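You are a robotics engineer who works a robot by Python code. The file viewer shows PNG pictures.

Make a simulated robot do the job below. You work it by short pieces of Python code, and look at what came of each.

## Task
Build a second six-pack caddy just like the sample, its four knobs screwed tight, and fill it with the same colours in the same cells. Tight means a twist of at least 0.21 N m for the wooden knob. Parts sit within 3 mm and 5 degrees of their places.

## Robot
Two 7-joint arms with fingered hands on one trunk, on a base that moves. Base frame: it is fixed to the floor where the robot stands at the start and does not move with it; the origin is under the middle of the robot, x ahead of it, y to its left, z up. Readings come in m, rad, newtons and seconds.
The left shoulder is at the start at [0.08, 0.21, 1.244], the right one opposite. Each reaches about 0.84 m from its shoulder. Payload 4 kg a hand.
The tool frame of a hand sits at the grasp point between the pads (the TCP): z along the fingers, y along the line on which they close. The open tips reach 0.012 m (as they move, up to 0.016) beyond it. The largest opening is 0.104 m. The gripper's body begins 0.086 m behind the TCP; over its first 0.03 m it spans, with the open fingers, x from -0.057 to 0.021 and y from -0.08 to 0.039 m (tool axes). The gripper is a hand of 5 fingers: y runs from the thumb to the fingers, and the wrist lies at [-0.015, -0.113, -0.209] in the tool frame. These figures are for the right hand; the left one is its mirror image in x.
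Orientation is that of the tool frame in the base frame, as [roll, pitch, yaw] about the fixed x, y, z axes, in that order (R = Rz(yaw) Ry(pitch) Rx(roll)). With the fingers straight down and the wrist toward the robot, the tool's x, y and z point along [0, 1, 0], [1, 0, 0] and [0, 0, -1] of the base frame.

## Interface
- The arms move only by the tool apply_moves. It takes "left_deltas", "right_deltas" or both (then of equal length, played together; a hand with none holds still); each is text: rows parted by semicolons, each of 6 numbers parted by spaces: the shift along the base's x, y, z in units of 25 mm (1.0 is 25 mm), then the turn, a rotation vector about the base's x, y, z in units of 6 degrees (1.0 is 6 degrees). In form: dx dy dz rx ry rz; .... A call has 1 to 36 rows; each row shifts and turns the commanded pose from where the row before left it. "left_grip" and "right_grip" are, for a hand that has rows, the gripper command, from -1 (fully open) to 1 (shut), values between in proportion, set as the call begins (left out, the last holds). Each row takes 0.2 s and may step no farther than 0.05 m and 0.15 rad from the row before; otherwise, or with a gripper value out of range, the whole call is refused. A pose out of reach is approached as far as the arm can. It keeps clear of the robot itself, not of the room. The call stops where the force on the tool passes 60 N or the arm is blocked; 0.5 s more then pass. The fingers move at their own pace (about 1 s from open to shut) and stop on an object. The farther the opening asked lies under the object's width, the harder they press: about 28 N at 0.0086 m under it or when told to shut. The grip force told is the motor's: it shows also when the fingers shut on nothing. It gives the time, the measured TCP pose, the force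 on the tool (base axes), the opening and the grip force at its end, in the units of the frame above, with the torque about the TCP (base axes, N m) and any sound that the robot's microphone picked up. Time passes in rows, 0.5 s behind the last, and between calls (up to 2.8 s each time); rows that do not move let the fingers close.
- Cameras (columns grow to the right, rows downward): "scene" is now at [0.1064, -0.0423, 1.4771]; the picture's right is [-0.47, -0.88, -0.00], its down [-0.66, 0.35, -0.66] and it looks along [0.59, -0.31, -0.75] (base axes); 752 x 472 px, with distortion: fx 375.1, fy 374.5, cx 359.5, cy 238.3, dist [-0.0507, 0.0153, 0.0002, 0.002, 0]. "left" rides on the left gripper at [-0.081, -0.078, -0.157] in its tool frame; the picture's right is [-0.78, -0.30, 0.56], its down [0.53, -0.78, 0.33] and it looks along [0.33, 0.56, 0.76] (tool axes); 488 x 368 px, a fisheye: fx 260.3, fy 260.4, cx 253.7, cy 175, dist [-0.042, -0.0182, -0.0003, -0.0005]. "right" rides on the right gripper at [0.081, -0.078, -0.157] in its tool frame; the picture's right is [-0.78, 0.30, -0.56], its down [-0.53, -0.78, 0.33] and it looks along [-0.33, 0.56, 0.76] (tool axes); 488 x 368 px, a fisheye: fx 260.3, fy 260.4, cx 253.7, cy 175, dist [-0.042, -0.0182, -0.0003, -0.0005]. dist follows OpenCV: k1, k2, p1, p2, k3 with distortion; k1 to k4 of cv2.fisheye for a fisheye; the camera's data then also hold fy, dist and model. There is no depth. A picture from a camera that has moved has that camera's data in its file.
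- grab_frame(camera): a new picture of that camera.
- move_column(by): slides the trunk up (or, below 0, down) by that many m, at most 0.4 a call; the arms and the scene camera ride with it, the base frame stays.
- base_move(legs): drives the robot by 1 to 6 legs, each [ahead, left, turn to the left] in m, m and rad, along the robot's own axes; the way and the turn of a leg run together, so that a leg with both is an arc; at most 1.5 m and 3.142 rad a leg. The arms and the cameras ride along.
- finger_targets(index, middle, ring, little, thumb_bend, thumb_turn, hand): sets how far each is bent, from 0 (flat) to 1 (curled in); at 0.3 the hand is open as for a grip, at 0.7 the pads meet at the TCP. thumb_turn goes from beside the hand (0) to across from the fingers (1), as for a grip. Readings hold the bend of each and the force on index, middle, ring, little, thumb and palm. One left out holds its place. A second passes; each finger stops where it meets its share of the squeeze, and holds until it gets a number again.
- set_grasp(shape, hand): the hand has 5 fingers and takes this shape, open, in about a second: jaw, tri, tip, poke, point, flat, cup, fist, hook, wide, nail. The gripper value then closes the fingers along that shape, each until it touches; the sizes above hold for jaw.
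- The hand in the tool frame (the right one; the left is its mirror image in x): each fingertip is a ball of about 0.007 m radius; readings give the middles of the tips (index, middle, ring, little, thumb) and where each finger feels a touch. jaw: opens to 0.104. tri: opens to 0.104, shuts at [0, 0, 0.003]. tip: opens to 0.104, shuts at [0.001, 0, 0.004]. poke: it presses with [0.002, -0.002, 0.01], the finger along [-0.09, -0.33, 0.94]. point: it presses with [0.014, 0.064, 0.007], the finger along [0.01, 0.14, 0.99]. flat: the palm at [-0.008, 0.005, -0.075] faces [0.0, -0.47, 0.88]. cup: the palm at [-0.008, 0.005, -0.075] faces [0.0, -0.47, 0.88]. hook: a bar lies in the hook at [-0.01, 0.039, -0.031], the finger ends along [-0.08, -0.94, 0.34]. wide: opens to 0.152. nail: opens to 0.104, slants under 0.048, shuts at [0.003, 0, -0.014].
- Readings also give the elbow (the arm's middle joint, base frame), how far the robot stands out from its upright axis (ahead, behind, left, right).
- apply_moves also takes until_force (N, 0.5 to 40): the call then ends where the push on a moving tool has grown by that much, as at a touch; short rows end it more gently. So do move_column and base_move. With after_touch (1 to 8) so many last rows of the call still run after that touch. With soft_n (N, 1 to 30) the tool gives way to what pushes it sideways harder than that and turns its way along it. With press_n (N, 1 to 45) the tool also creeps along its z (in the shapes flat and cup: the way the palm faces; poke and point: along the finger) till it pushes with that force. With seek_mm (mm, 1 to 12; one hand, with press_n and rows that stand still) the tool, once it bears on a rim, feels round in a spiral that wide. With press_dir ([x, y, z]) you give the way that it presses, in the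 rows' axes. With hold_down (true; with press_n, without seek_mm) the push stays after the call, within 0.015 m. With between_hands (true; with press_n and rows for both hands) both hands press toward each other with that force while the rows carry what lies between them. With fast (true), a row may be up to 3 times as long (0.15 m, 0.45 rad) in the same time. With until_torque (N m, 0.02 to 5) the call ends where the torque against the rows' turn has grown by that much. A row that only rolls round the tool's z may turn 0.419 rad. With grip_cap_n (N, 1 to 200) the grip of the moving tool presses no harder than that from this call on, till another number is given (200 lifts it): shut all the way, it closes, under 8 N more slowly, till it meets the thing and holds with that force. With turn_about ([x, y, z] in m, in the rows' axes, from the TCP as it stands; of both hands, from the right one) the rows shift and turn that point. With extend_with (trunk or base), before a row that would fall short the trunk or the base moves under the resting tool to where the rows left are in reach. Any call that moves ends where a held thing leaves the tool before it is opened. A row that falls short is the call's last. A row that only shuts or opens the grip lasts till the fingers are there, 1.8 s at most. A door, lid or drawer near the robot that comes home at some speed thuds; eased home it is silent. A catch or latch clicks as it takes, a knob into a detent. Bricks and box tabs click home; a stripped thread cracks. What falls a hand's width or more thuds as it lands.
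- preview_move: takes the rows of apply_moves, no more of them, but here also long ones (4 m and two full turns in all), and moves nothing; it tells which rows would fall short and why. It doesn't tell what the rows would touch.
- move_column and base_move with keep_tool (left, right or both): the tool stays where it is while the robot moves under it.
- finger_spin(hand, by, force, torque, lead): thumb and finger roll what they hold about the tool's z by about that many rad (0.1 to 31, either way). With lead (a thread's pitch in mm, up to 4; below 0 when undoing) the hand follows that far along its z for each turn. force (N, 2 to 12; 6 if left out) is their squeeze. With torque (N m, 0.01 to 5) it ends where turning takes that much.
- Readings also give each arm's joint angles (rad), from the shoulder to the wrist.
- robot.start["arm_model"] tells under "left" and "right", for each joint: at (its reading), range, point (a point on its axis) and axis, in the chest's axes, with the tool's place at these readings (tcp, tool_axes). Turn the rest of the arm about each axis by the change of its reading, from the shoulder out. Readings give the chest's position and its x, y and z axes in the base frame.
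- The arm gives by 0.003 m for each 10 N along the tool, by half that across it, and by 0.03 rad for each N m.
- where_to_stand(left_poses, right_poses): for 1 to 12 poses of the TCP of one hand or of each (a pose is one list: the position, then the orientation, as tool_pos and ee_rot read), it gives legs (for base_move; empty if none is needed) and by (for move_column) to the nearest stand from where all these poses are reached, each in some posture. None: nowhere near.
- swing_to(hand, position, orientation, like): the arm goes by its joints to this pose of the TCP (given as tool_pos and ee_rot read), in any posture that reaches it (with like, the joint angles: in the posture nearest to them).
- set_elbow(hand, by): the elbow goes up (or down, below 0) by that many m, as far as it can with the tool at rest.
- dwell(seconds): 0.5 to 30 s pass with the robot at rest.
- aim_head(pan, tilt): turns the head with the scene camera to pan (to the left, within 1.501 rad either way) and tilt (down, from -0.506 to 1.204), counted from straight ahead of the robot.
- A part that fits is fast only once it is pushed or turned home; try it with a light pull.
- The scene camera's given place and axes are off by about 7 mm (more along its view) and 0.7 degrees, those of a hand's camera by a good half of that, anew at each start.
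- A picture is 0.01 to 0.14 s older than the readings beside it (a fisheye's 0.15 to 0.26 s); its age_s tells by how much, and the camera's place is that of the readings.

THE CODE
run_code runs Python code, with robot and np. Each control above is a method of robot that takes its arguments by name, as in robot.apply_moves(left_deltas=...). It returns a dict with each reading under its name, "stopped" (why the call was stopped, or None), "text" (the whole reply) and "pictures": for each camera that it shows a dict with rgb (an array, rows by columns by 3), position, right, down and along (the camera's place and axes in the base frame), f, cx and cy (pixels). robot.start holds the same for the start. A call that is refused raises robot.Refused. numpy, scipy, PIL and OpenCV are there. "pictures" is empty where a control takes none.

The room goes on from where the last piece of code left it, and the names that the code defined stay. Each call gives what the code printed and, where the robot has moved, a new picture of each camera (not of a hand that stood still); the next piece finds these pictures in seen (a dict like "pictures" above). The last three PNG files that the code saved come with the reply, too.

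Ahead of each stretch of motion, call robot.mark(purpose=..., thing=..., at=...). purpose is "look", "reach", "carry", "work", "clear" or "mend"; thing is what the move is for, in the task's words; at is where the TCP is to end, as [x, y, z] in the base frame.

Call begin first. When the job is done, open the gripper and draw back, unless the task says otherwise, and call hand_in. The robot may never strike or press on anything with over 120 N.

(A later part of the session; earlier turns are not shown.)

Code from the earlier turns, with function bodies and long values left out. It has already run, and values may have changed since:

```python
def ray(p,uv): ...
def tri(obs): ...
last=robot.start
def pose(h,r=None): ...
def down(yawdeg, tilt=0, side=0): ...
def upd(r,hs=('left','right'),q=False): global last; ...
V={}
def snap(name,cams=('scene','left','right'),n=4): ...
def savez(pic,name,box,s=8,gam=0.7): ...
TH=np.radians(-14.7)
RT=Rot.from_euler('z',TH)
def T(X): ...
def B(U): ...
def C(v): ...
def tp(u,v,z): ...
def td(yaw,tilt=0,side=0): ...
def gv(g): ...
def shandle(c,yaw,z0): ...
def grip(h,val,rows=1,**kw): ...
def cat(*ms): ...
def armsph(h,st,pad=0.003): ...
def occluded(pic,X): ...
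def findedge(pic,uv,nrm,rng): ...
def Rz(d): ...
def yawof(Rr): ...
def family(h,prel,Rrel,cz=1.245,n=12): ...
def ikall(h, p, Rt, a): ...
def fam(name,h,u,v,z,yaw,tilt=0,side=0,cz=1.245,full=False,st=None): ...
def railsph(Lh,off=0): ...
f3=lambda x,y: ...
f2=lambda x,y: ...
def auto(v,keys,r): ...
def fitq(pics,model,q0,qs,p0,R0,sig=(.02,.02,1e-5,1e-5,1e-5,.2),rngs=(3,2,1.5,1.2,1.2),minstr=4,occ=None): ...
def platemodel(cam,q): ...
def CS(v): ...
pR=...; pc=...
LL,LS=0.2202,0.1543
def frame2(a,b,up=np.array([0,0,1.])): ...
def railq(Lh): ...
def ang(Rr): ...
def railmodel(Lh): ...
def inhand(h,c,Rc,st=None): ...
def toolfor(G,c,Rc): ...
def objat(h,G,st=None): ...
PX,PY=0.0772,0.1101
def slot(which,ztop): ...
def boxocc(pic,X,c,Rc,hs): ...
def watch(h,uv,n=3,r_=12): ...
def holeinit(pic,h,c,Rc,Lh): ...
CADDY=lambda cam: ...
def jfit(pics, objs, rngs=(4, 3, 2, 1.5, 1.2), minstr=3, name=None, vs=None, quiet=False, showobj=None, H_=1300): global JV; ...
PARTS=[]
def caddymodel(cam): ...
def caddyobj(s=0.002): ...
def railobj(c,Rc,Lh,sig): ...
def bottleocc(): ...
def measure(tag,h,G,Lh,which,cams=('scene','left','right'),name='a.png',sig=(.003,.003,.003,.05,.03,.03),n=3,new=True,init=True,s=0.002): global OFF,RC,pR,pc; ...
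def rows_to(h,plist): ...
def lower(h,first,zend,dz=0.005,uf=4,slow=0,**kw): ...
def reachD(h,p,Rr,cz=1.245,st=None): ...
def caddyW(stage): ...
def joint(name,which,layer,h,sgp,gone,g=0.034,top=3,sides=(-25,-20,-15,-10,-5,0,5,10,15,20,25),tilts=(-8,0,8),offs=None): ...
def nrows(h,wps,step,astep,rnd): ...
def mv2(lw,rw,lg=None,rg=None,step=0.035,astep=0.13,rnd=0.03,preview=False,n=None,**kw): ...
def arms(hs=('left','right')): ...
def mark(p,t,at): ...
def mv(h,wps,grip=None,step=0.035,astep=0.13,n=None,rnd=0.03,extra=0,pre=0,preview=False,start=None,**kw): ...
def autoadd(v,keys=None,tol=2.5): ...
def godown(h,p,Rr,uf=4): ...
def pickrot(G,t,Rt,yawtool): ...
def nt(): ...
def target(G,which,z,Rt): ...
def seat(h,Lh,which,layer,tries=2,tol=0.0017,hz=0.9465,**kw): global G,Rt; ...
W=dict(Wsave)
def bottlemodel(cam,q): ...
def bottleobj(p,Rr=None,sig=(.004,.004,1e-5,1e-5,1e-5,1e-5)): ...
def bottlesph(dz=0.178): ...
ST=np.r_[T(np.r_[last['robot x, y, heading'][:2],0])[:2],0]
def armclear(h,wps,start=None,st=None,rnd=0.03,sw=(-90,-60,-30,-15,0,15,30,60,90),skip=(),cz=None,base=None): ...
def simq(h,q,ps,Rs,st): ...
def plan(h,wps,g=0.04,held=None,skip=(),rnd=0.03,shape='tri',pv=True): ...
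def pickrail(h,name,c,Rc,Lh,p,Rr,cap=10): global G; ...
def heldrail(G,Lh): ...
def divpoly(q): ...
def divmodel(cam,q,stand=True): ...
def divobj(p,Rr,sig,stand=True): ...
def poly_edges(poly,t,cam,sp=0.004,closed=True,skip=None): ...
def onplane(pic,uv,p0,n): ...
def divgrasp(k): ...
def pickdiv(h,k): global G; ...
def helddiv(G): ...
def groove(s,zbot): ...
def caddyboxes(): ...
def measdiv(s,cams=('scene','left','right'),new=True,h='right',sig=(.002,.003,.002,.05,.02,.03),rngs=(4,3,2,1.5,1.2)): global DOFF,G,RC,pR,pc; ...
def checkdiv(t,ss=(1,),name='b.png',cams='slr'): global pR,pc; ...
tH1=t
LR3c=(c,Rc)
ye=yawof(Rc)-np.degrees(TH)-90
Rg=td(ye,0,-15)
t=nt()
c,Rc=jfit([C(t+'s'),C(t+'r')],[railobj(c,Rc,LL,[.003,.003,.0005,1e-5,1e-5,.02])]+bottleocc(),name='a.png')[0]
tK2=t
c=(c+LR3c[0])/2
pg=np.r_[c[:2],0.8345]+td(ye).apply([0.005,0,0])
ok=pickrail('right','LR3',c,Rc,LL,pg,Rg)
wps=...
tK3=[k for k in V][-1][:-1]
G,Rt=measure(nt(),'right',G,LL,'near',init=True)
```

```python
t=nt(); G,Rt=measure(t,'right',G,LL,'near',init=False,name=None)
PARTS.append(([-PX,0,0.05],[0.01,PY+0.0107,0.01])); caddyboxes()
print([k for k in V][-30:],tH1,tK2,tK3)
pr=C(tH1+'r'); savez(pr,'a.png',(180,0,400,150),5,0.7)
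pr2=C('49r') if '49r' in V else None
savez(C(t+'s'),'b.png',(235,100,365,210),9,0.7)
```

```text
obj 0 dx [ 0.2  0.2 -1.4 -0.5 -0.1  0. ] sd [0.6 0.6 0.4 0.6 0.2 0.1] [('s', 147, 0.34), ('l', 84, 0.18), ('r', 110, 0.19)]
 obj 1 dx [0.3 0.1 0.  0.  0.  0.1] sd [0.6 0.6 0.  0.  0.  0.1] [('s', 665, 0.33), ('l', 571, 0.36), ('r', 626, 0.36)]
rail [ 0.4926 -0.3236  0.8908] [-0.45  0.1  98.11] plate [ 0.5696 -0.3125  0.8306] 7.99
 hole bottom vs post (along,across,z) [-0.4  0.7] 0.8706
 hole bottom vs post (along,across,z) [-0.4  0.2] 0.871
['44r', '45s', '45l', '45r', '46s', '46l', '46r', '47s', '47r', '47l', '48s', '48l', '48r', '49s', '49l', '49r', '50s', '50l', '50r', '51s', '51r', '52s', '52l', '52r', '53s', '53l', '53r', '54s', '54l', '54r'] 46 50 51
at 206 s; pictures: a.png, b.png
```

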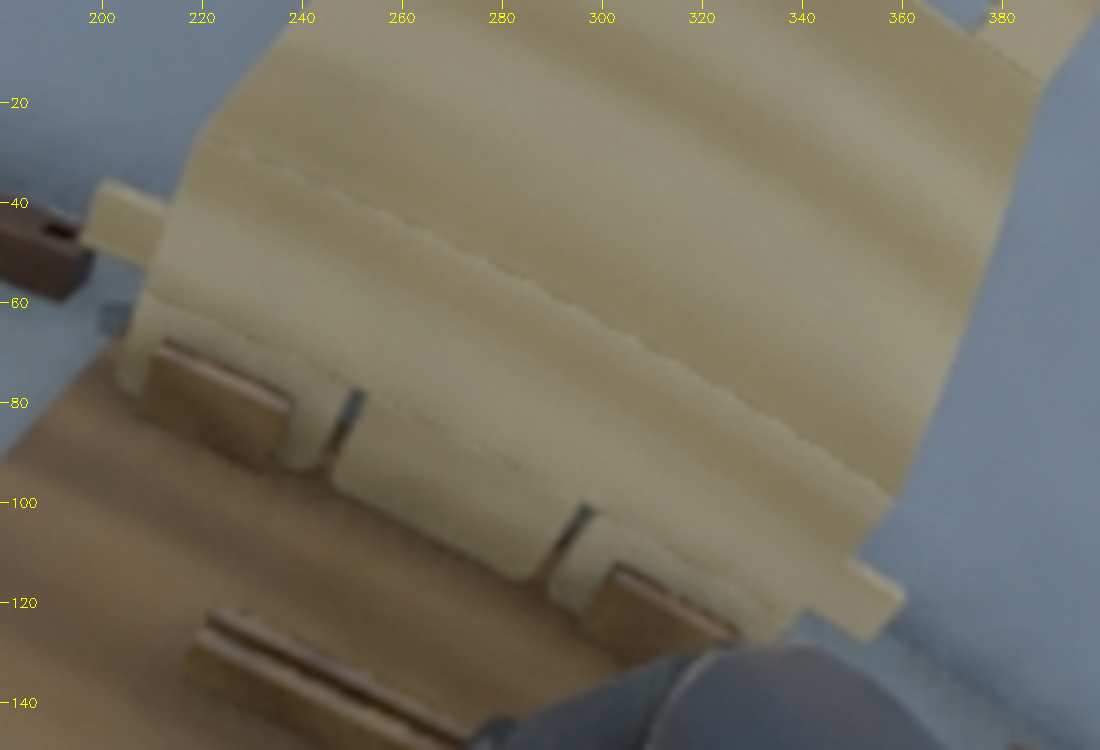

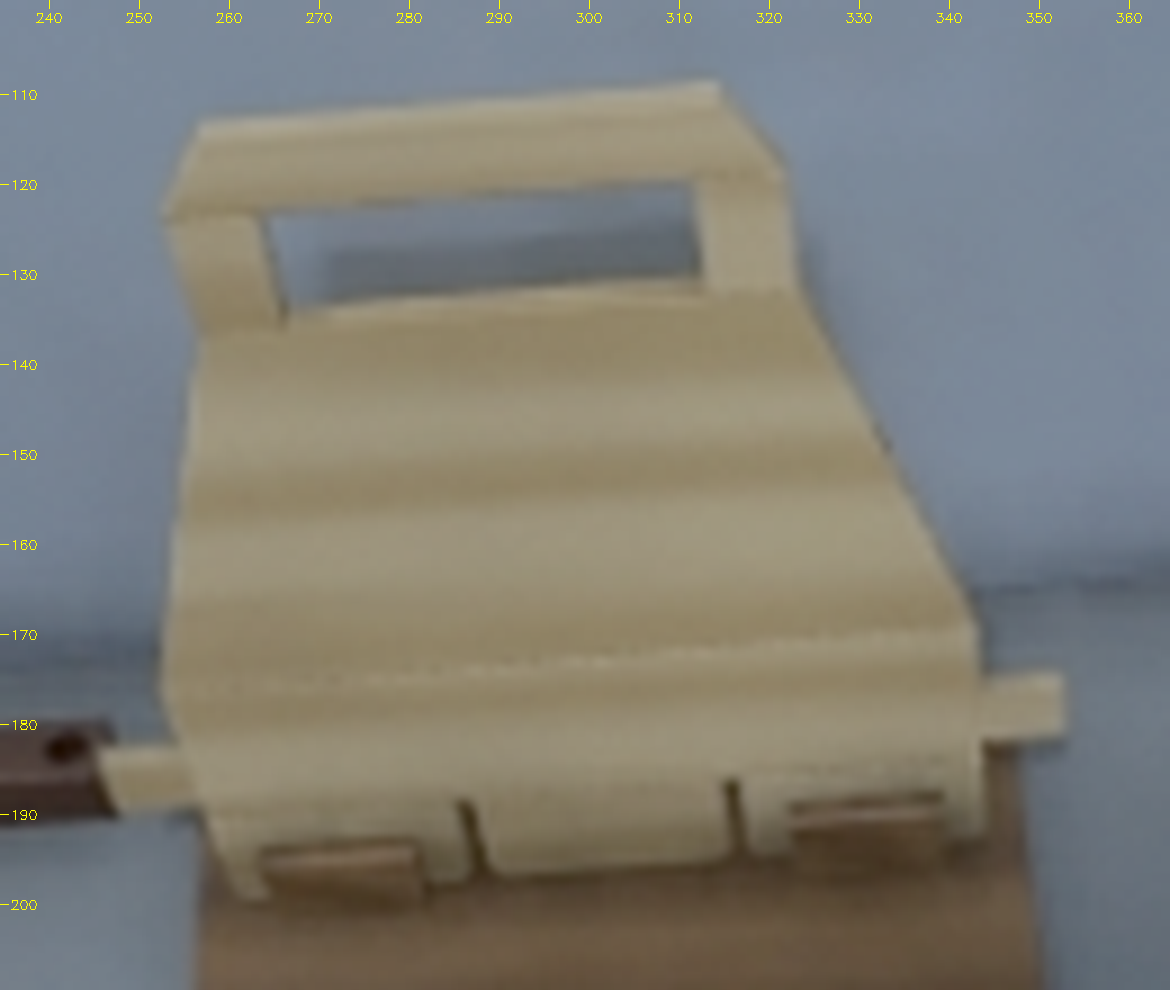

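```python
ps=C(t+'s')
for a,b in [((352.3,181.6),(353.0,127.5)),((352.3,175.3),(360.3,119.5)),((247.6,189.6),(196.3,48.5)),((245.6,183.6),(200.5,37.5)),((343,169.3),(358.8,98.5)),((252.6,176.0),(220,26.5)),((323.3,131.6),(388,17)),((315.8,186.2),(297,101)),((286.2,188.5),(251,78))]:
    X,e=tri([(ps,np.array(a)),(pr,np.array(b))]); print(T(X).round(4),e)
def onplane(pic,uv,p0,n):
    d=ray(pic,np.array(uv,float)); return pic['position']+d*((p0-pic['position'])@n)/(d@n)
n=td(-0.9).apply([0,1,0]); p0=tp(1.000,-0.034,0.82)
for uv in [(257,114),(314.5,109.7),(252.6,123.4),(322,118.5),(263.7,123.2),(311.6,119.4),(256.7,136.3),(323.3,131.6),(265.5,135.8),(312.8,132),(252.6,176),(343,169.3),(245.6,183.6),(352.3,175.3),(247.6,189.6),(352.3,181.6),(261,199.4),(343.7,192.3),(290,196.8),(315,195),(286.2,188.5),(315.8,186.2)]:
    print(uv,T(onplane(ps,uv,p0,n)).round(4))
```

```text
[ 0.995  -0.1539  0.8693] [[-0.0, -0.0], [0.0, 0.1]]
[ 0.9999 -0.1553  0.8846] [[0.3, 0.2], [-0.2, -0.6]]
[1.0009 0.0839 0.8654] [[0.3, -0.1], [-0.6, -0.1]]
[1.0057 0.0845 0.8813] [[0.4, -0.1], [-0.7, -0.2]]
[ 0.9985 -0.1341  0.9105] [[-0.1, -0.1], [0.1, 0.2]]
[1.0018 0.0625 0.9094] [[0.2, -0.0], [-0.4, -0.1]]
[ 0.9986 -0.1001  1.0251] [[0.1, 0.0], [-0.1, -0.2]]
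[ 0.9993 -0.0697  0.8582] [[-0.1, -0.0], [0.1, 0.1]]
[ 1.0008 -0.0015  0.8571] [[-0.1, -0.0], [0.1, 0.1]]
(257, 114) [1.0008 0.0153 1.0782]
(314.5, 109.7) [ 0.9991 -0.0881  1.0792]
(252.6, 123.4) [1.001  0.0281 1.0571]
(322, 118.5) [ 0.999  -0.1     1.0576]
(263.7, 123.2) [1.0007 0.008  1.0558]
(311.6, 119.4) [ 0.9993 -0.0807  1.0571]
(256.7, 136.3) [1.001  0.0279 1.0245]
(323.3, 131.6) [ 0.999  -0.0999  1.0248]
(265.5, 135.8) [1.0007 0.0112 1.0242]
(312.8, 132) [ 0.9993 -0.0798  1.0256]
(252.6, 176) [1.0015 0.0629 0.9097]
(343, 169.3) [ 0.9984 -0.1343  0.9103]
(245.6, 183.6) [1.0019 0.0841 0.8857]
(352.3, 175.3) [ 0.9981 -0.1545  0.8877]
(247.6, 189.6) [1.0019 0.0851 0.8639]
(352.3, 181.6) [ 0.9981 -0.1543  0.8652]
(261, 199.4) [1.0015 0.0635 0.8231]
(343.7, 192.3) [ 0.9984 -0.1334  0.827 ]
(290, 196.8) [ 1.0004 -0.0055  0.8248]
(315, 195) [ 0.9995 -0.0649  0.8246]
(286.2, 188.5) [ 1.0005 -0.0018  0.8574]
(315.8, 186.2) [ 0.9994 -0.0699  0.8579]
at 206 s; pictures: none, as the robot has not moved
```

```python
HQ0=[0.0985,0.0855,0.064,0.200,0.232,0.052,0.254,0.044,0.1195,0.040,0.0595,0.034,0.0048,0.0325,0.006]
def hmodel(cam,q,stand=False,sp=0.005):
    w,h1,w2,h2,h3,w3,H,ww,wt,t0,t1,sx,sw,sd,th=q; ch=0.003
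    half=[(sx-sw/2-ch,0),(sx-sw/2,ch),(sx-sw/2,sd),(sx+sw/2,sd),(sx+sw/2,ch),(sx+sw/2+ch,0),(w,0),(w,t0),(wt,t0),(wt,t1),(w,t1),(w,h1),(w2,h2),(w2,h3),(w3,H)]
    poly=half+[(-x,z) for x,z in half[::-1]]
    sk=(lambda q:q[1]<0.022 and 0.045<abs(q[0])<0.097) if stand else None
    return cat(poly_edges(poly,th,cam,sp,skip=sk),poly_edges([(ww,h2),(-ww,h2),(-ww,h3),(ww,h3)],th,cam,sp))
Hp=tp(1.003,-0.0357,0.8248); HR_=RT*Rz(89.1)
pics=[C(t+'s'),C(tH1+'r'),C('47r'),C('48r'),C('49r'),C('52r'),C('54r')]
qs=[.002,.003,.002,.002,.002,.002,.002,.002,.002,.002,.002,.001,.001,.002,.002]
Hp,HR_,HQ=fitq(pics,lambda cam,q:hmodel(cam,q,True),HQ0,qs,Hp,HR_,sig=(.003,.004,.002,.03,.005,.03))
print(T(Hp),ang(RT.inv()*HR_))
def hobj(p,Rr,sig,stand=False): return dict(model=lambda cam:hmodel(cam,HQ,stand),p=p,R=Rr,sig=list(sig),occ=[([0,0,0.043],[0.0985,0.003,0.043]),([0,0,0.11],[0.083,0.003,0.03]),([0,0,0.17],[0.066,0.003,0.03]),([0,0,0.243],[0.056,0.003,0.011]),([0,0,0.05],[0.119,0.003,0.01])])
o=jfit(pics[:5],[hobj(Hp,HR_,[.003,.003,.002,.03,.005,.03],True)],rngs=(2,1.5,1.2),name='a.png',H_=2200); print(T(o[0][0]),ang(RT.inv()*o[0][1]))
```

```text
dx [0.1 1.7 1.1] [0.16 0.06 0.37] q [ 99.   84.3  64.5 198.5 230.5  51.3 250.9  45.6 120.1  40.2  58.9  34.1   5.3  33.5   5.3] +- [0.2 0.9 0.2 0.5 0.5 0.7 0.5 0.3 0.3 0.4 0.5 0.1 0.3 0.5 0.6] med 0.27 1086
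[ 1.0013 -0.0356  0.8259] [ 0.16  0.06 89.47]
 obj 0 dx [ 0.1  0.2 -0.3  0.1 -0.   0.2] sd [0.7 0.6 0.6 0.2 0.1 0.2] [('s', 213, 0.16), ('r', 109, 0.1), ('r', 97, 0.12), ('r', 137, 0.13), ('r', 120, 0.08)]
[ 1.0011 -0.0355  0.8257] [ 0.29  0.04 89.65]
at 206 s; pictures: none, as the robot has not moved
```

```python
Hp,HR_=o[0]
print(ST)
print([ (j['range']) for j in robot.start['arm_model']['right']['joints']] if 'joints' in robot.start['arm_model']['right'] else robot.start['arm_model']['right'])
def bestm(h,p,Rt,cz,st,sws=range(-60,121,15)):
    q=np.array(p)-st-[0.002,0,cz]; b=(-9,None)
    for a in sws:
        s=ikall(h,q,Rt.as_matrix(),np.radians(a))
        if s and s[0][0]>b[0]: b=(s[0][0],a)
    return round(b[0],2),b[1]
cT=T(pc); st0=np.r_[ST[:2],0]
for h in('right','left'):
  for side in ((0,20,40,60) if h=='right' else (20,0,-20,-40)):
    for cz in(1.245,1.33,1.46):
      row=[]
      for du in(0,-0.08,-0.16):
        st=st0+[du,0,0]
        row.append((du,bestm(h,[1.001,-0.0355,1.068],down(0,0,side),cz,st)[0],bestm(h,[cT[0],cT[1],1.18],down(22.8,0,side),cz,st)[0],bestm(h,[cT[0],cT[1],1.073],down(22.8,0,side),cz,st)[0]))
      print(h,side,cz,row)
```

```text
[ 0.3625 -0.0963  0.    ]
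{'at': [-1.55998, -1.16099, 2.54975, 1.98461, 1.37968, -1.95704, 0.06562], 'range': [[-1.8675, 1.8675], [-1.15192, 2.16421], [-2.56563, 2.56563], [0.03491, 2.56563], [-2.86234, 2.86234], [-2.00713, 2.00713], [-3.00197, 3.00197]], 'point': [[0.0778, -0.2076, 0.0706], [0.0779, -0.2077, 0.0006], [0.0771, -0.2903, -0.0351], [0.0641, -0.4764, -0.1337], [0.1088, -0.4509, -0.0502], [0.2129, -0.4382, 0.1248], [0.2551, -0.4384, 0.069]], 'axis': [[0.0017, -0.0018, -1.0], [0.9999, -0.0107, 0.0017], [-0.0092, -0.9179, -0.3968], [-0.8331, -0.2124, 0.5107], [0.5101, 0.0621, 0.8579], [0.0518, -0.9978, 0.0414], [0.6032, -0.0018, -0.7976]], 'slides': [False, False, False, False, False, False, False], 'tcp': [0.3267, -0.4237, -0.0842], 'tool_axes': [[0.0005, 1.0, -0.0018], [1.0, -0.0005, 0.0017], [0.0017, -0.0018, -1.0]]}
right 0 1.245 [(0, 0.77, 0.13, 0.0), (-0.08, 0.29, 0.31, 0.22), (-0.16, -9, 0.33, 0.48)]
right 0 1.33 [(0, 0.91, 0.03, 0.01), (-0.08, 0.27, 0.24, 0.23), (-0.16, -9, 0.48, 0.49)]
right 0 1.46 [(0, 0.7, 0.05, 0.3), (-0.08, -9, 0.25, 0.46), (-0.16, -9, 0.51, 0.68)]
right 20 1.245 [(0, 0.78, 0.14, -0.04), (-0.08, 0.6, 0.36, 0.23), (-0.16, -9, 0.55, 0.52)]
right 20 1.33 [(0, 0.94, -0.02, 0.01), (-0.08, 0.56, 0.24, 0.27), (-0.16, -9, 0.53, 0.55)]
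right 20 1.46 [(0, 0.87, 0.06, 0.34), (-0.08, 0.18, 0.3, 0.52), (-0.16, -9, 0.57, 0.72)]
right 40 1.245 [(0, 0.97, 0.12, 0.04), (-0.08, 0.74, 0.37, 0.32), (-0.16, -9, 0.65, 0.61)]
right 40 1.33 [(0, 1.15, 0.04, 0.16), (-0.08, 0.65, 0.31, 0.4), (-0.16, -9, 0.61, 0.68)]
right 40 1.46 [(0, 0.87, 0.21, 0.51), (-0.08, 0.19, 0.44, 0.7), (-0.16, -9, 0.71, 0.72)]
right 60 1.245 [(0, 1.19, 0.14, 0.2), (-0.08, 0.75, 0.41, 0.45), (-0.16, -9, 0.7, 0.73)]
right 60 1.33 [(0, 1.1, 0.17, 0.37), (-0.08, 0.59, 0.43, 0.52), (-0.16, -9, 0.72, 0.73)]
right 60 1.46 [(0, 0.72, 0.43, 0.65), (-0.08, -9, 0.55, 0.69), (-0.16, -9, 0.7, 0.71)]
left 20 1.245 [(0, 0.8, -0.01, 0.06), (-0.08, 0.53, 0.17, 0.17), (-0.16, -9, 0.28, 0.35)]
left 20 1.33 [(0, 0.94, 0.02, 0.21), (-0.08, 0.5, 0.15, 0.24), (-0.16, -9, 0.36, 0.36)]
left 20 1.46 [(0, 0.84, 0.25, 0.33), (-0.08, 0.1, 0.27, 0.38), (-0.16, -9, 0.39, 0.41)]
left 0 1.245 [(0, 0.71, -0.06, 0.11), (-0.08, 0.72, 0.17, 0.12), (-0.16, -9, 0.33, 0.36)]
left 0 1.33 [(0, 0.87, 0.06, 0.3), (-0.08, 0.7, 0.12, 0.29), (-0.16, -9, 0.34, 0.36)]
left 0 1.46 [(0, 1.01, 0.34, 0.49), (-0.08, 0.45, 0.34, 0.51), (-0.16, -9, 0.39, 0.52)]
left -20 1.245 [(0, 0.79, 0.01, 0.21), (-0.08, 0.82, 0.14, 0.28), (-0.16, -9, 0.31, 0.35)]
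left -20 1.33 [(0, 0.96, 0.15, 0.39), (-0.08, 0.79, 0.25, 0.46), (-0.16, -9, 0.31, 0.51)]
left -20 1.46 [(0, 1.05, 0.43, 0.64), (-0.08, 0.52, 0.52, 0.73), (-0.16, -9, 0.51, 0.66)]
left -40 1.245 [(0, 0.96, 0.01, 0.18), (-0.08, 0.84, 0.2, 0.27), (-0.16, -9, 0.38, 0.46)]
left -40 1.33 [(0, 1.1, 0.17, 0.28), (-0.08, 0.76, 0.27, 0.36), (-0.16, -9, 0.45, 0.53)]
left -40 1.46 [(0, 0.97, 0.32, 0.6), (-0.08, 0.39, 0.4, 0.67), (-0.16, -9, 0.57, 0.81)]
at 206 s; pictures: none, as the robot has not moved
```

```python
W['handle']=shandle(T(Hp),np.radians(-0.4),Hp[2])
ye=yawof(HR_)-np.degrees(TH)-90
Rg=td(ye,0,10); pg=Hp+HR_.apply([0,0,HQ[6]-0.006]); hov=pg+[0,0,0.035]
p,R=pose('right')
wps=[(p+[0,0,0.06],R),(tp(0.72,-0.15,1.04),td(15,0,-5)),(tp(0.94,-0.05,1.12),Rg),(hov+[0,0,0.012],Rg),(hov,Rg)]
plan('right',wps,0.034,skip=('cp7',))
print(T(pg))
```

```text
hand clear [(9, 'cp4', 0), (18, 'cp5', 0), (20, 'handle', 56), (28, 'cp1', 0)] of 57
arm clear [(31, 'bO2'), (85, 'tD'), (98, 'bW1')] end q [-0.27  1.05 -0.41  1.02  0.13 -1.39  0.68] elbow [ 0.68 -0.25  1.17]
20 every row is in reach
[ 1.0024 -0.0354  1.0705]
at 206 s; pictures: scene
```

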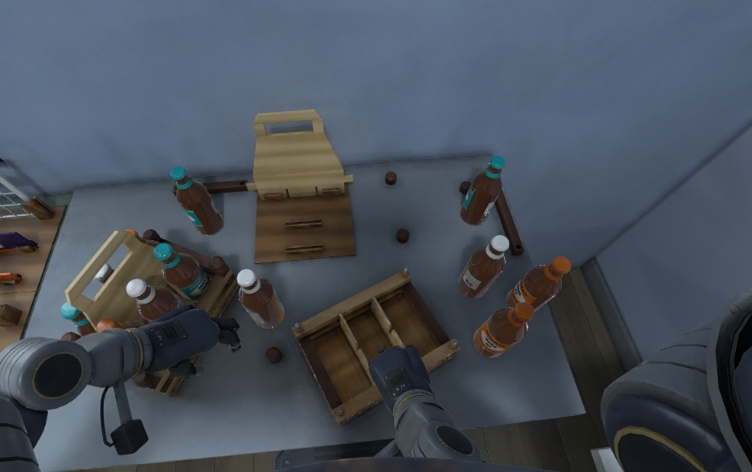

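```python
for w in ([tp(0.68,-0.14,1.08),tp(0.90,-0.05,1.135)],[tp(0.66,-0.10,1.08),tp(0.90,-0.04,1.135)],[tp(0.66,-0.18,1.08),tp(0.90,-0.08,1.135)]):
  for s1 in (-15,-5,5):
    wps=[(p+[0,0,0.06],R),(w[0],td(15,0,s1)),(w[1],Rg),(hov+[0,0,0.015],Rg),(hov,Rg)]
    plan('right',wps,0.034,skip=('cp7',),pv=False)
```

```text
hand clear [(9, 'cp4', 0), (18, 'cp5', 0), (20, 'handle', 59), (28, 'cp1', 0)] of 60
arm clear [(37, 'bO2'), (83, 'tD'), (110, 'bW1')] end q [-0.3   1.04 -0.34  1.02  0.08 -1.39  0.65] elbow [ 0.68 -0.24  1.16]
hand clear [(9, 'cp4', 0), (18, 'cp5', 0), (20, 'handle', 59), (28, 'cp1', 0)] of 60
arm clear [(26, 'bO2'), (86, 'tD'), (94, 'bW1')] end q [-0.23  1.07 -0.48  1.02  0.18 -1.38  0.71] elbow [ 0.69 -0.26  1.17]
hand clear [(9, 'cp4', 0), (18, 'cp5', 0), (20, 'handle', 59), (28, 'cp1', 0)] of 60
arm clear [(27, 'bO2'), (86, 'tD'), (94, 'bW1')] end q [-0.24  1.06 -0.48  1.02  0.18 -1.38  0.71] elbow [ 0.69 -0.26  1.17]
hand clear [(9, 'cp4', 0), (18, 'cp5', 0), (20, 'handle', 60), (28, 'cp1', 0)] of 61
arm clear [(163, 'bO2'), (164, 'tA'), (177, 'tD')] end q [ 1.87 -1.15 -1.95  1.16 -0.94 -1.14 -0.05] elbow [ 0.5  -0.04  1.2 ]
hand clear [(9, 'cp4', 0), (18, 'cp5', 0), (20, 'handle', 60), (28, 'cp1', 0)] of 61
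arm clear [(29, 'bO2'), (86, 'tD'), (95, 'bW1')] end q [-0.22  1.07 -0.51  1.02  0.2  -1.38  0.72] elbow [ 0.69 -0.26  1.17]
hand clear [(9, 'cp4', 0), (18, 'cp5', 0), (20, 'handle', 60), (28, 'cp1', 0)] of 61
arm clear [(23, 'bO2'), (88, 'tD'), (89, 'bW1')] end q [-0.19  1.09 -0.58  1.02  0.25 -1.37  0.75] elbow [ 0.69 -0.27  1.18]
hand clear [(9, 'cp4', 0), (18, 'cp5', 0), (20, 'handle', 60), (28, 'cp1', 0)] of 61
arm clear [(33, 'bO2'), (84, 'tD'), (100, 'bW1')] end q [-0.29  1.05 -0.37  1.02  0.1  -1.39  0.66] elbow [ 0.68 -0.25  1.16]
hand clear [(9, 'cp4', 0), (18, 'cp5', 0), (20, 'handle', 60), (28, 'cp1', 0)] of 61
arm clear [(25, 'bO2'), (87, 'tD'), (93, 'bW1')] end q [-0.25  1.06 -0.44  1.02  0.15 -1.39  0.69] elbow [ 0.68 -0.26  1.17]
hand clear [(9, 'cp4', 0), (18, 'cp5', 0), (20, 'handle', 60), (28, 'cp1', 0)] of 61
arm clear [(30, 'bO2'), (85, 'tD'), (97, 'bW1')] end q [-0.27  1.05 -0.4   1.02  0.12 -1.39  0.67] elbow [ 0.68 -0.25  1.17]
at 206 s; pictures: none, as the robot has not moved
```

```python
wps=[(p+[0,0,0.06],R),(tp(0.66,-0.17,1.08),td(15,0,-14)),(tp(0.90,-0.075,1.135),Rg),(hov+[0,0,0.015],Rg),(hov,Rg)]
if plan('right',wps,0.034,skip=('cp7',)):
    mark('clear','long rail',p+[0,0,0.06])
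    grip('right',gv(0.034))
    mark('reach','handle board',pg)
    mv('right',wps); arms()
    t=nt(); snap(t,n=3)
    o=jfit([C(t+'s'),C(t+'r')],[hobj(Hp,HR_,[.002,.002,.001,.01,.003,.01],True)],name='a.png'); print(T(o[0][0]),ang(RT.inv()*o[0][1]))
```

```text
hand clear [(9, 'cp4', 0), (18, 'cp5', 0), (20, 'handle', 60), (28, 'cp1', 0)] of 61
arm clear [(34, 'bO2'), (84, 'tD'), (101, 'bW1')] end q [-0.29  1.05 -0.37  1.02  0.1  -1.39  0.66] elbow [ 0.68 -0.25  1.16]
21 every row is in reach
t 207.8 stopped: None
  right pos [ 0.4916 -0.3188  0.8879] rot [3.126 0.26  1.705] F [-0.1, -0.9, 0.2] T [-0.01, 0.01, 0.01] gap 0.0332 gf 0.0 ff [0.0, 0.1, 0.1, 0.1, 0.0, 0.0]
t 214.1 stopped: None
  right pos [ 0.9608 -0.2892  1.1046] rot [ 3.136 -0.174  1.314] F [-0.7, -0.2, 0.4] T [-0.01, 0.01, -0.01] gap 0.0332 gf 0.2 ff [0.0, 0.0, 0.1, 0.1, 0.0, 0.0]
   left q [-0.962, -1.014, 0.819, 2.239, 1.114, -0.941, -0.771] elbow [0.28  0.314 1.182] tcp [0.611 0.103 0.95 ] chest 1.3295
   right q [-0.586, 1.018, 0.239, 1.044, -0.305, -1.37, 0.4] elbow [ 0.641 -0.173  1.157] tcp [ 1.003 -0.036  1.105] chest 1.3295
 obj 0 dx [-0.2 -0.6  0.6 -0.1 -0.1 -0.1] sd [1.  1.  0.8 0.1 0.1 0.2] [('s', 122, 0.13), ('r', 148, 0.16)]
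[ 1.0017 -0.0357  0.8263] [ 0.2  -0.07 89.55]
at 214 s; pictures: scene, right, a.png
```

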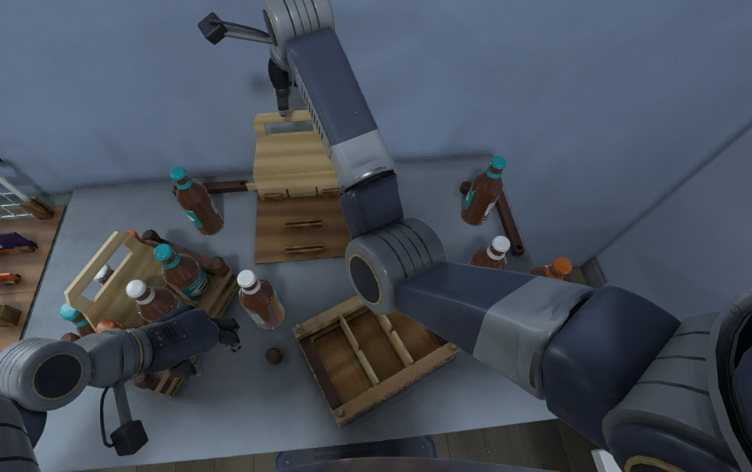

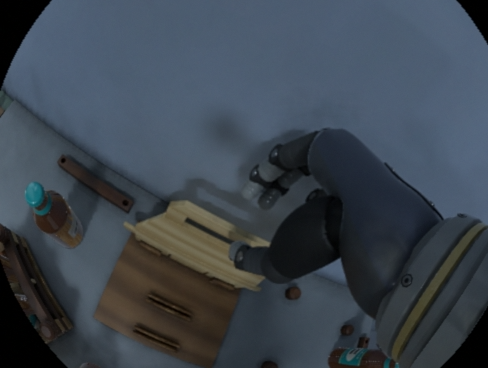

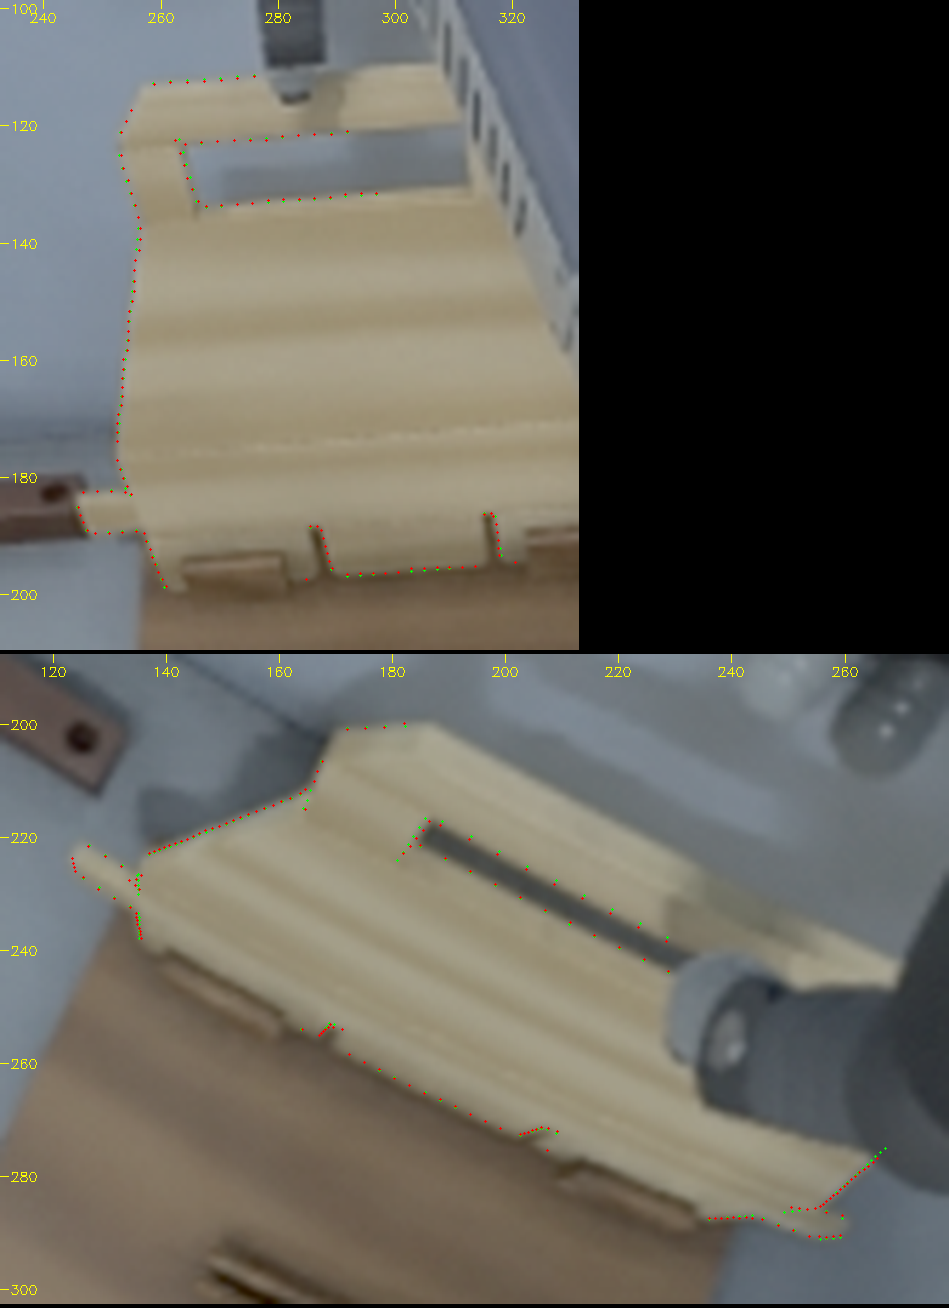

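```python
Hp,HR_=o[0]; tH2=t
pg=Hp+HR_.apply([0,0,HQ[6]-0.0055])+td(ye).apply([0,0.001,0])
if godown('right',pg,Rg):
    grip('right',1.0,grip_cap_n=10); print(last['right_touch'])
    t=nt(); snap(t,n=3)
    o=jfit([C(t+'s'),C(t+'r')],[hobj(Hp,HR_,[.002,.002,.001,.02,.005,.02],True)],name='a.png'); print(T(o[0][0]),ang(RT.inv()*o[0][1]))
    G=inhand('right',*o[0]); print(G[0],ang(G[1]))
```

```text
t 215.8 stopped: None
  right pos [ 0.9613 -0.2883  1.0711] rot [-3.135 -0.175  1.304] F [0.9, -0.5, 0.0] T [0.01, 0.02, -0.02] gap 0.0332 gf 0.0 ff [0.1, 0.1, 0.0, 0.0, 0.0, 0.0]
t 217.7 stopped: None
  right pos [ 0.9613 -0.2881  1.0714] rot [-3.133 -0.174  1.303] F [0.1, 0.5, 0.2] T [0.0, -0.03, -0.02] gap 0.0015 gf 9.7 ff [5.9, 2.8, 0.0, 0.1, 8.4, 0.0]
[[0.0082, -0.0002, 0.0048], [-0.0093, 0.0013, 0.0028], None, None, [0.0003, -0.0055, 0.0025]]
 obj 0 dx [ 0.3  0.   0.3 -0.3 -0.1  0.3] sd [1.  1.  0.7 0.1 0.1 0.2] [('s', 110, 0.13), ('r', 148, 0.15)]
[ 1.0017 -0.0355  0.8266] [-0.14 -0.19 89.84]
[-0.0431  0.0008  0.241 ] [179.45  -9.78  -0.4 ]
at 218 s; pictures: scene, right, a.png
```

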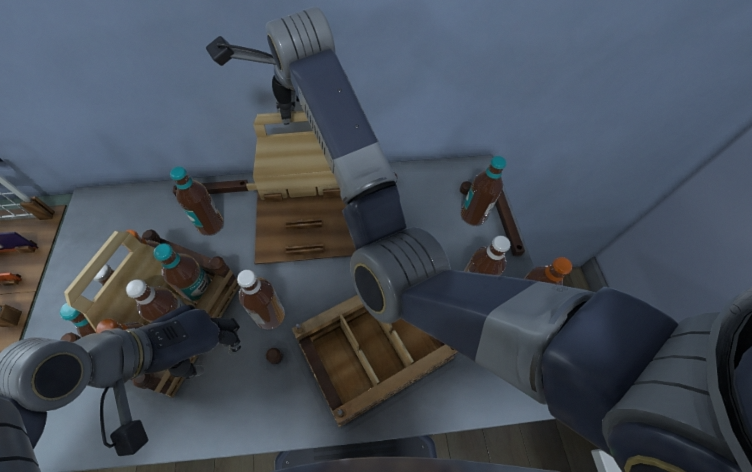

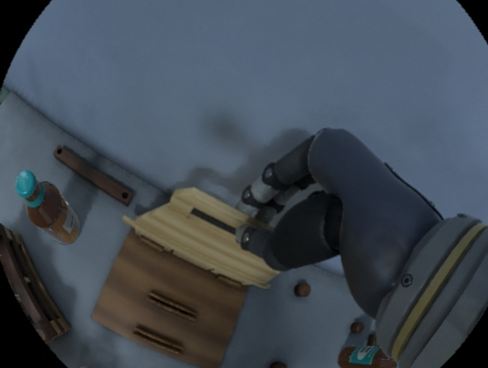

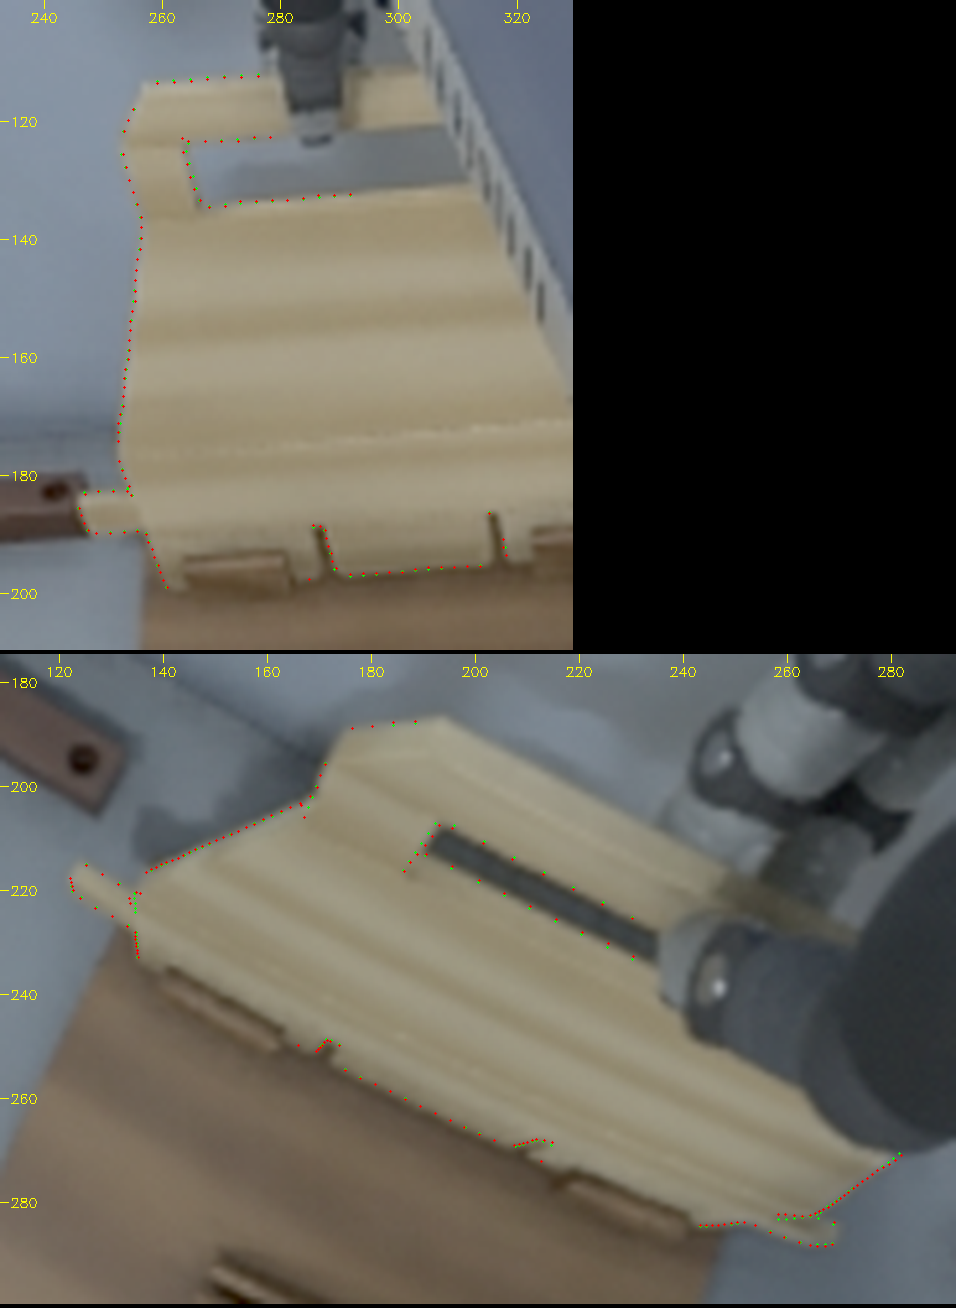

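```python
W.pop('handle',None)
def heldh(G):
    P=[(x,z) for z in (0.008,) for x in np.linspace(-0.092,0.092,16)]+[(s*x,z) for s in(1,-1) for x,z in((0.092,0.025),(0.112,0.05),(0.092,0.07),(0.088,0.09),(0.08,0.12),(0.07,0.15),(0.06,0.18),(0.056,0.21))]
    return np.array([np.r_[G[0]+G[1].apply([x,0,z]),0.008] for x,z in P])
def hslot(zb):
    return np.r_[pc[:2],zb],pR*Rz(90)
p,R=pose('right')
f=toolfor(G,*hslot(0.945)); f=(f[0]+B([0.15,0,0]),f[1])
wps=[(p+[0,0,0.045],R),(p+B([-0.04,-0.03,0.105]),R),f]
plan('right',wps,0.006,held=heldh(G),skip=('cstand',)); print(T(f[0]))
```

```text
hand clear [(49, 'wall', 2), (205, 'bT2', 0), (251, 'bW2', 29), (254, 'cstand1', 0)] of 33
held clear [(43, 'DR1', 0), (56, 'tC', 32), (72, 'bW2', 30), (73, 'cp6', 32)]
arm clear [(150, 'bO2'), (160, 'tD'), (164, 'cp5')] end q [-0.58  0.85  0.39  2.08 -0.06 -2.01 -0.17] elbow [ 0.61 -0.18  1.12]
11 every row is in reach
[ 0.7813 -0.1556  1.1898]
at 218 s; pictures: scene
```

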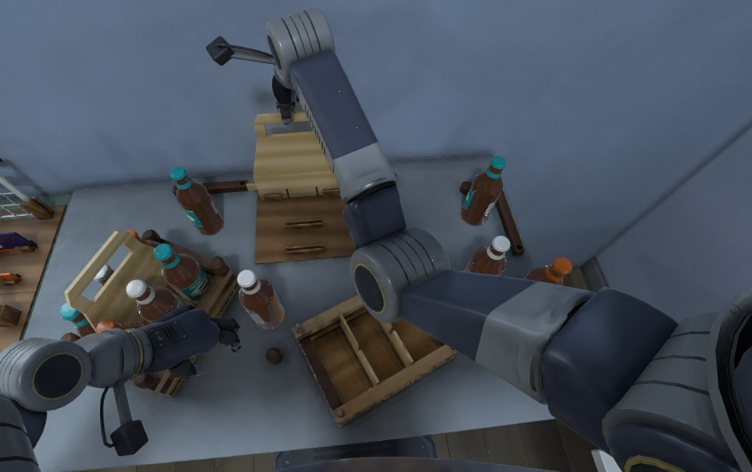

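```python
def famv(h,p,Rt,cz,st,sws=range(-90,121,15)):
    q=np.array(p)-st-[0.002,0,cz]; o=[]
    for a in sws:
        s=ikall(h,q,Rt.as_matrix(),np.radians(a))
        if s: o.append((a,round(s[0][0],2)))
    return o
for du in(-0.15,-0.22):
  for cz in(1.33,1.40,1.46):
    for z in (1.19,1.075):
        print(du,cz,z,famv('right',[cT[0],cT[1],z],down(22.8,0,10),cz,st0+[du,0,0]))
print(famv('right',T(p),down(0,0,10),1.33,st0))
```

```text
-0.15 1.33 1.19 [(-90, 0.41), (-75, 0.22), (-60, 0.04), (-45, -0.1), (-30, -0.2), (-15, -0.23), (0, -0.2), (15, -0.1), (30, 0.04), (45, 0.22), (60, 0.41), (75, 0.48), (90, 0.47), (105, 0.25), (120, 0.02)]
-0.15 1.33 1.075 [(-90, 0.47), (-75, 0.44), (-60, 0.32), (-45, 0.24), (-30, 0.19), (-15, 0.18), (0, 0.22), (15, 0.29), (30, 0.4), (45, 0.47), (60, 0.47), (75, 0.47), (90, 0.47), (105, 0.47), (120, 0.26)]
-0.15 1.4 1.19 [(-90, 0.45), (-75, 0.35), (-60, 0.2), (-45, 0.09), (-30, 0.03), (-15, 0.01), (0, 0.04), (15, 0.12), (30, 0.25), (45, 0.4), (60, 0.45), (75, 0.45), (90, 0.45), (105, 0.38), (120, 0.16)]
-0.15 1.4 1.075 [(-90, 0.55), (-75, 0.52), (-60, 0.47), (-45, 0.44), (-30, 0.44), (-15, 0.45), (0, 0.49), (15, 0.55), (30, 0.55), (45, 0.55), (60, 0.55), (75, 0.55), (90, 0.55), (105, 0.49), (120, 0.34)]
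-0.15 1.46 1.19 [(-90, 0.48), (-75, 0.47), (-60, 0.36), (-45, 0.29), (-30, 0.24), (-15, 0.24), (0, 0.27), (15, 0.35), (30, 0.45), (45, 0.48), (60, 0.48), (75, 0.48), (90, 0.48), (105, 0.48), (120, 0.3)]
-0.15 1.46 1.075 [(-90, 0.48), (-75, 0.5), (-60, 0.41), (-45, 0.32), (-30, 0.34), (-15, 0.39), (0, 0.67), (15, 0.65), (30, 0.67), (45, 0.67), (60, 0.67), (75, 0.59), (90, 0.48), (105, 0.35), (120, 0.21)]
-0.22 1.33 1.19 [(-90, 0.47), (-75, 0.29), (-60, 0.14), (-45, 0.02), (-30, -0.05), (-15, -0.07), (0, -0.04), (15, 0.05), (30, 0.18), (45, 0.34), (60, 0.51), (75, 0.68), (90, 0.48), (105, 0.27), (120, 0.06)]
-0.22 1.33 1.075 [(-90, 0.63), (-75, 0.5), (-60, 0.38), (-45, 0.3), (-30, 0.26), (-15, 0.26), (0, 0.29), (15, 0.37), (30, 0.47), (45, 0.61), (60, 0.73), (75, 0.73), (90, 0.69), (105, 0.48), (120, 0.29)]
-0.22 1.4 1.19 [(-90, 0.57), (-75, 0.41), (-60, 0.28), (-45, 0.19), (-30, 0.13), (-15, 0.12), (0, 0.16), (15, 0.23), (30, 0.35), (45, 0.49), (60, 0.66), (75, 0.71), (90, 0.61), (105, 0.4), (120, 0.2)]
-0.22 1.4 1.075 [(-90, 0.72), (-75, 0.63), (-60, 0.55), (-45, 0.5), (-30, 0.47), (-15, 0.48), (0, 0.52), (15, 0.59), (30, 0.68), (45, 0.8), (60, 0.8), (75, 0.8), (90, 0.72), (105, 0.56), (120, 0.39)]
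-0.22 1.46 1.19 [(-90, 0.65), (-75, 0.53), (-60, 0.42), (-45, 0.34), (-30, 0.31), (-15, 0.3), (0, 0.34), (15, 0.41), (30, 0.52), (45, 0.65), (60, 0.74), (75, 0.74), (90, 0.72), (105, 0.51), (120, 0.32)]
-0.22 1.46 1.075 [(-90, 0.61), (-75, 0.73), (-60, 0.69), (-45, 0.66), (-30, 0.66), (-15, 0.67), (0, 0.71), (15, 0.78), (30, 0.86), (45, 0.91), (60, 0.91), (75, 0.76), (90, 0.61), (105, 0.45), (120, 0.28)]
[(-90, 0.69), (-75, 0.82), (-60, 0.93), (-45, 0.84), (-30, 0.76), (-15, 0.71), (0, 0.68), (15, 0.67), (30, 0.69), (45, 0.73), (60, 0.8), (75, 0.82), (90, 0.69), (105, 0.56), (120, 0.44)]
at 218 s; pictures: none, as the robot has not moved
```

```python
mark('carry','handle board',toolfor(G,*hslot(0.8306))[0])
r=upd(robot.move_column(by=0.118),('right','left')); arms()
t=nt(); snap(t,('scene','right'),n=3)
o=jfit([C(t+'s'),C(t+'r')],[hobj(*objat('right',G),[.004,.01,.002,.05,.03,.03])],rngs=(8,6,4,3,2,1.5,1.2),name='a.png'); print(T(o[0][0]),ang(RT.inv()*o[0][1]))
G=inhand('right',*o[0]); print(G[0],ang(G[1]))
```

```text
t 219.7 stopped: None
  right pos [ 0.9618 -0.2875  1.1886] rot [-3.135 -0.172  1.304] F [0.0, 0.6, -0.8] T [0.03, 0.03, -0.03] gap 0.0009 gf 10.1 ff [4.9, 3.5, 0.1, 0.1, 8.4, 0.0]
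  left pos [ 0.6174 -0.0563  1.0671] rot [-3.137  0.008  0.36 ] F [-0.1, -0.5, -0.9] T [-0.01, 0.01, -0.01] gap 0.0412 gf 0.1 ff [0.0, 0.1, 0.0, 0.1, 0.1, 0.1]
   left q [-0.963, -1.014, 0.819, 2.238, 1.114, -0.941, -0.77] elbow [0.282 0.316 1.298] tcp [0.611 0.102 1.067] chest 1.4477
   right q [-0.597, 0.972, 0.265, 1.014, -0.319, -1.304, 0.412] elbow [ 0.637 -0.173  1.261] tcp [ 1.003 -0.034  1.189] chest 1.4477
 obj 0 dx [-0.2  6.3 -0.9  1.5 -0.5  5.8] sd [1.1 1.2 1.  0.1 0.1 0.2] [('s', 114, 0.13), ('r', 165, 0.15)]
[ 0.9962 -0.0354  0.9429] [ 1.17 -0.6  95.64]
[-0.0435 -0.0054  0.2418] [-178.13   -9.23   -6.25]
at 220 s; pictures: scene, right, left, a.png
```

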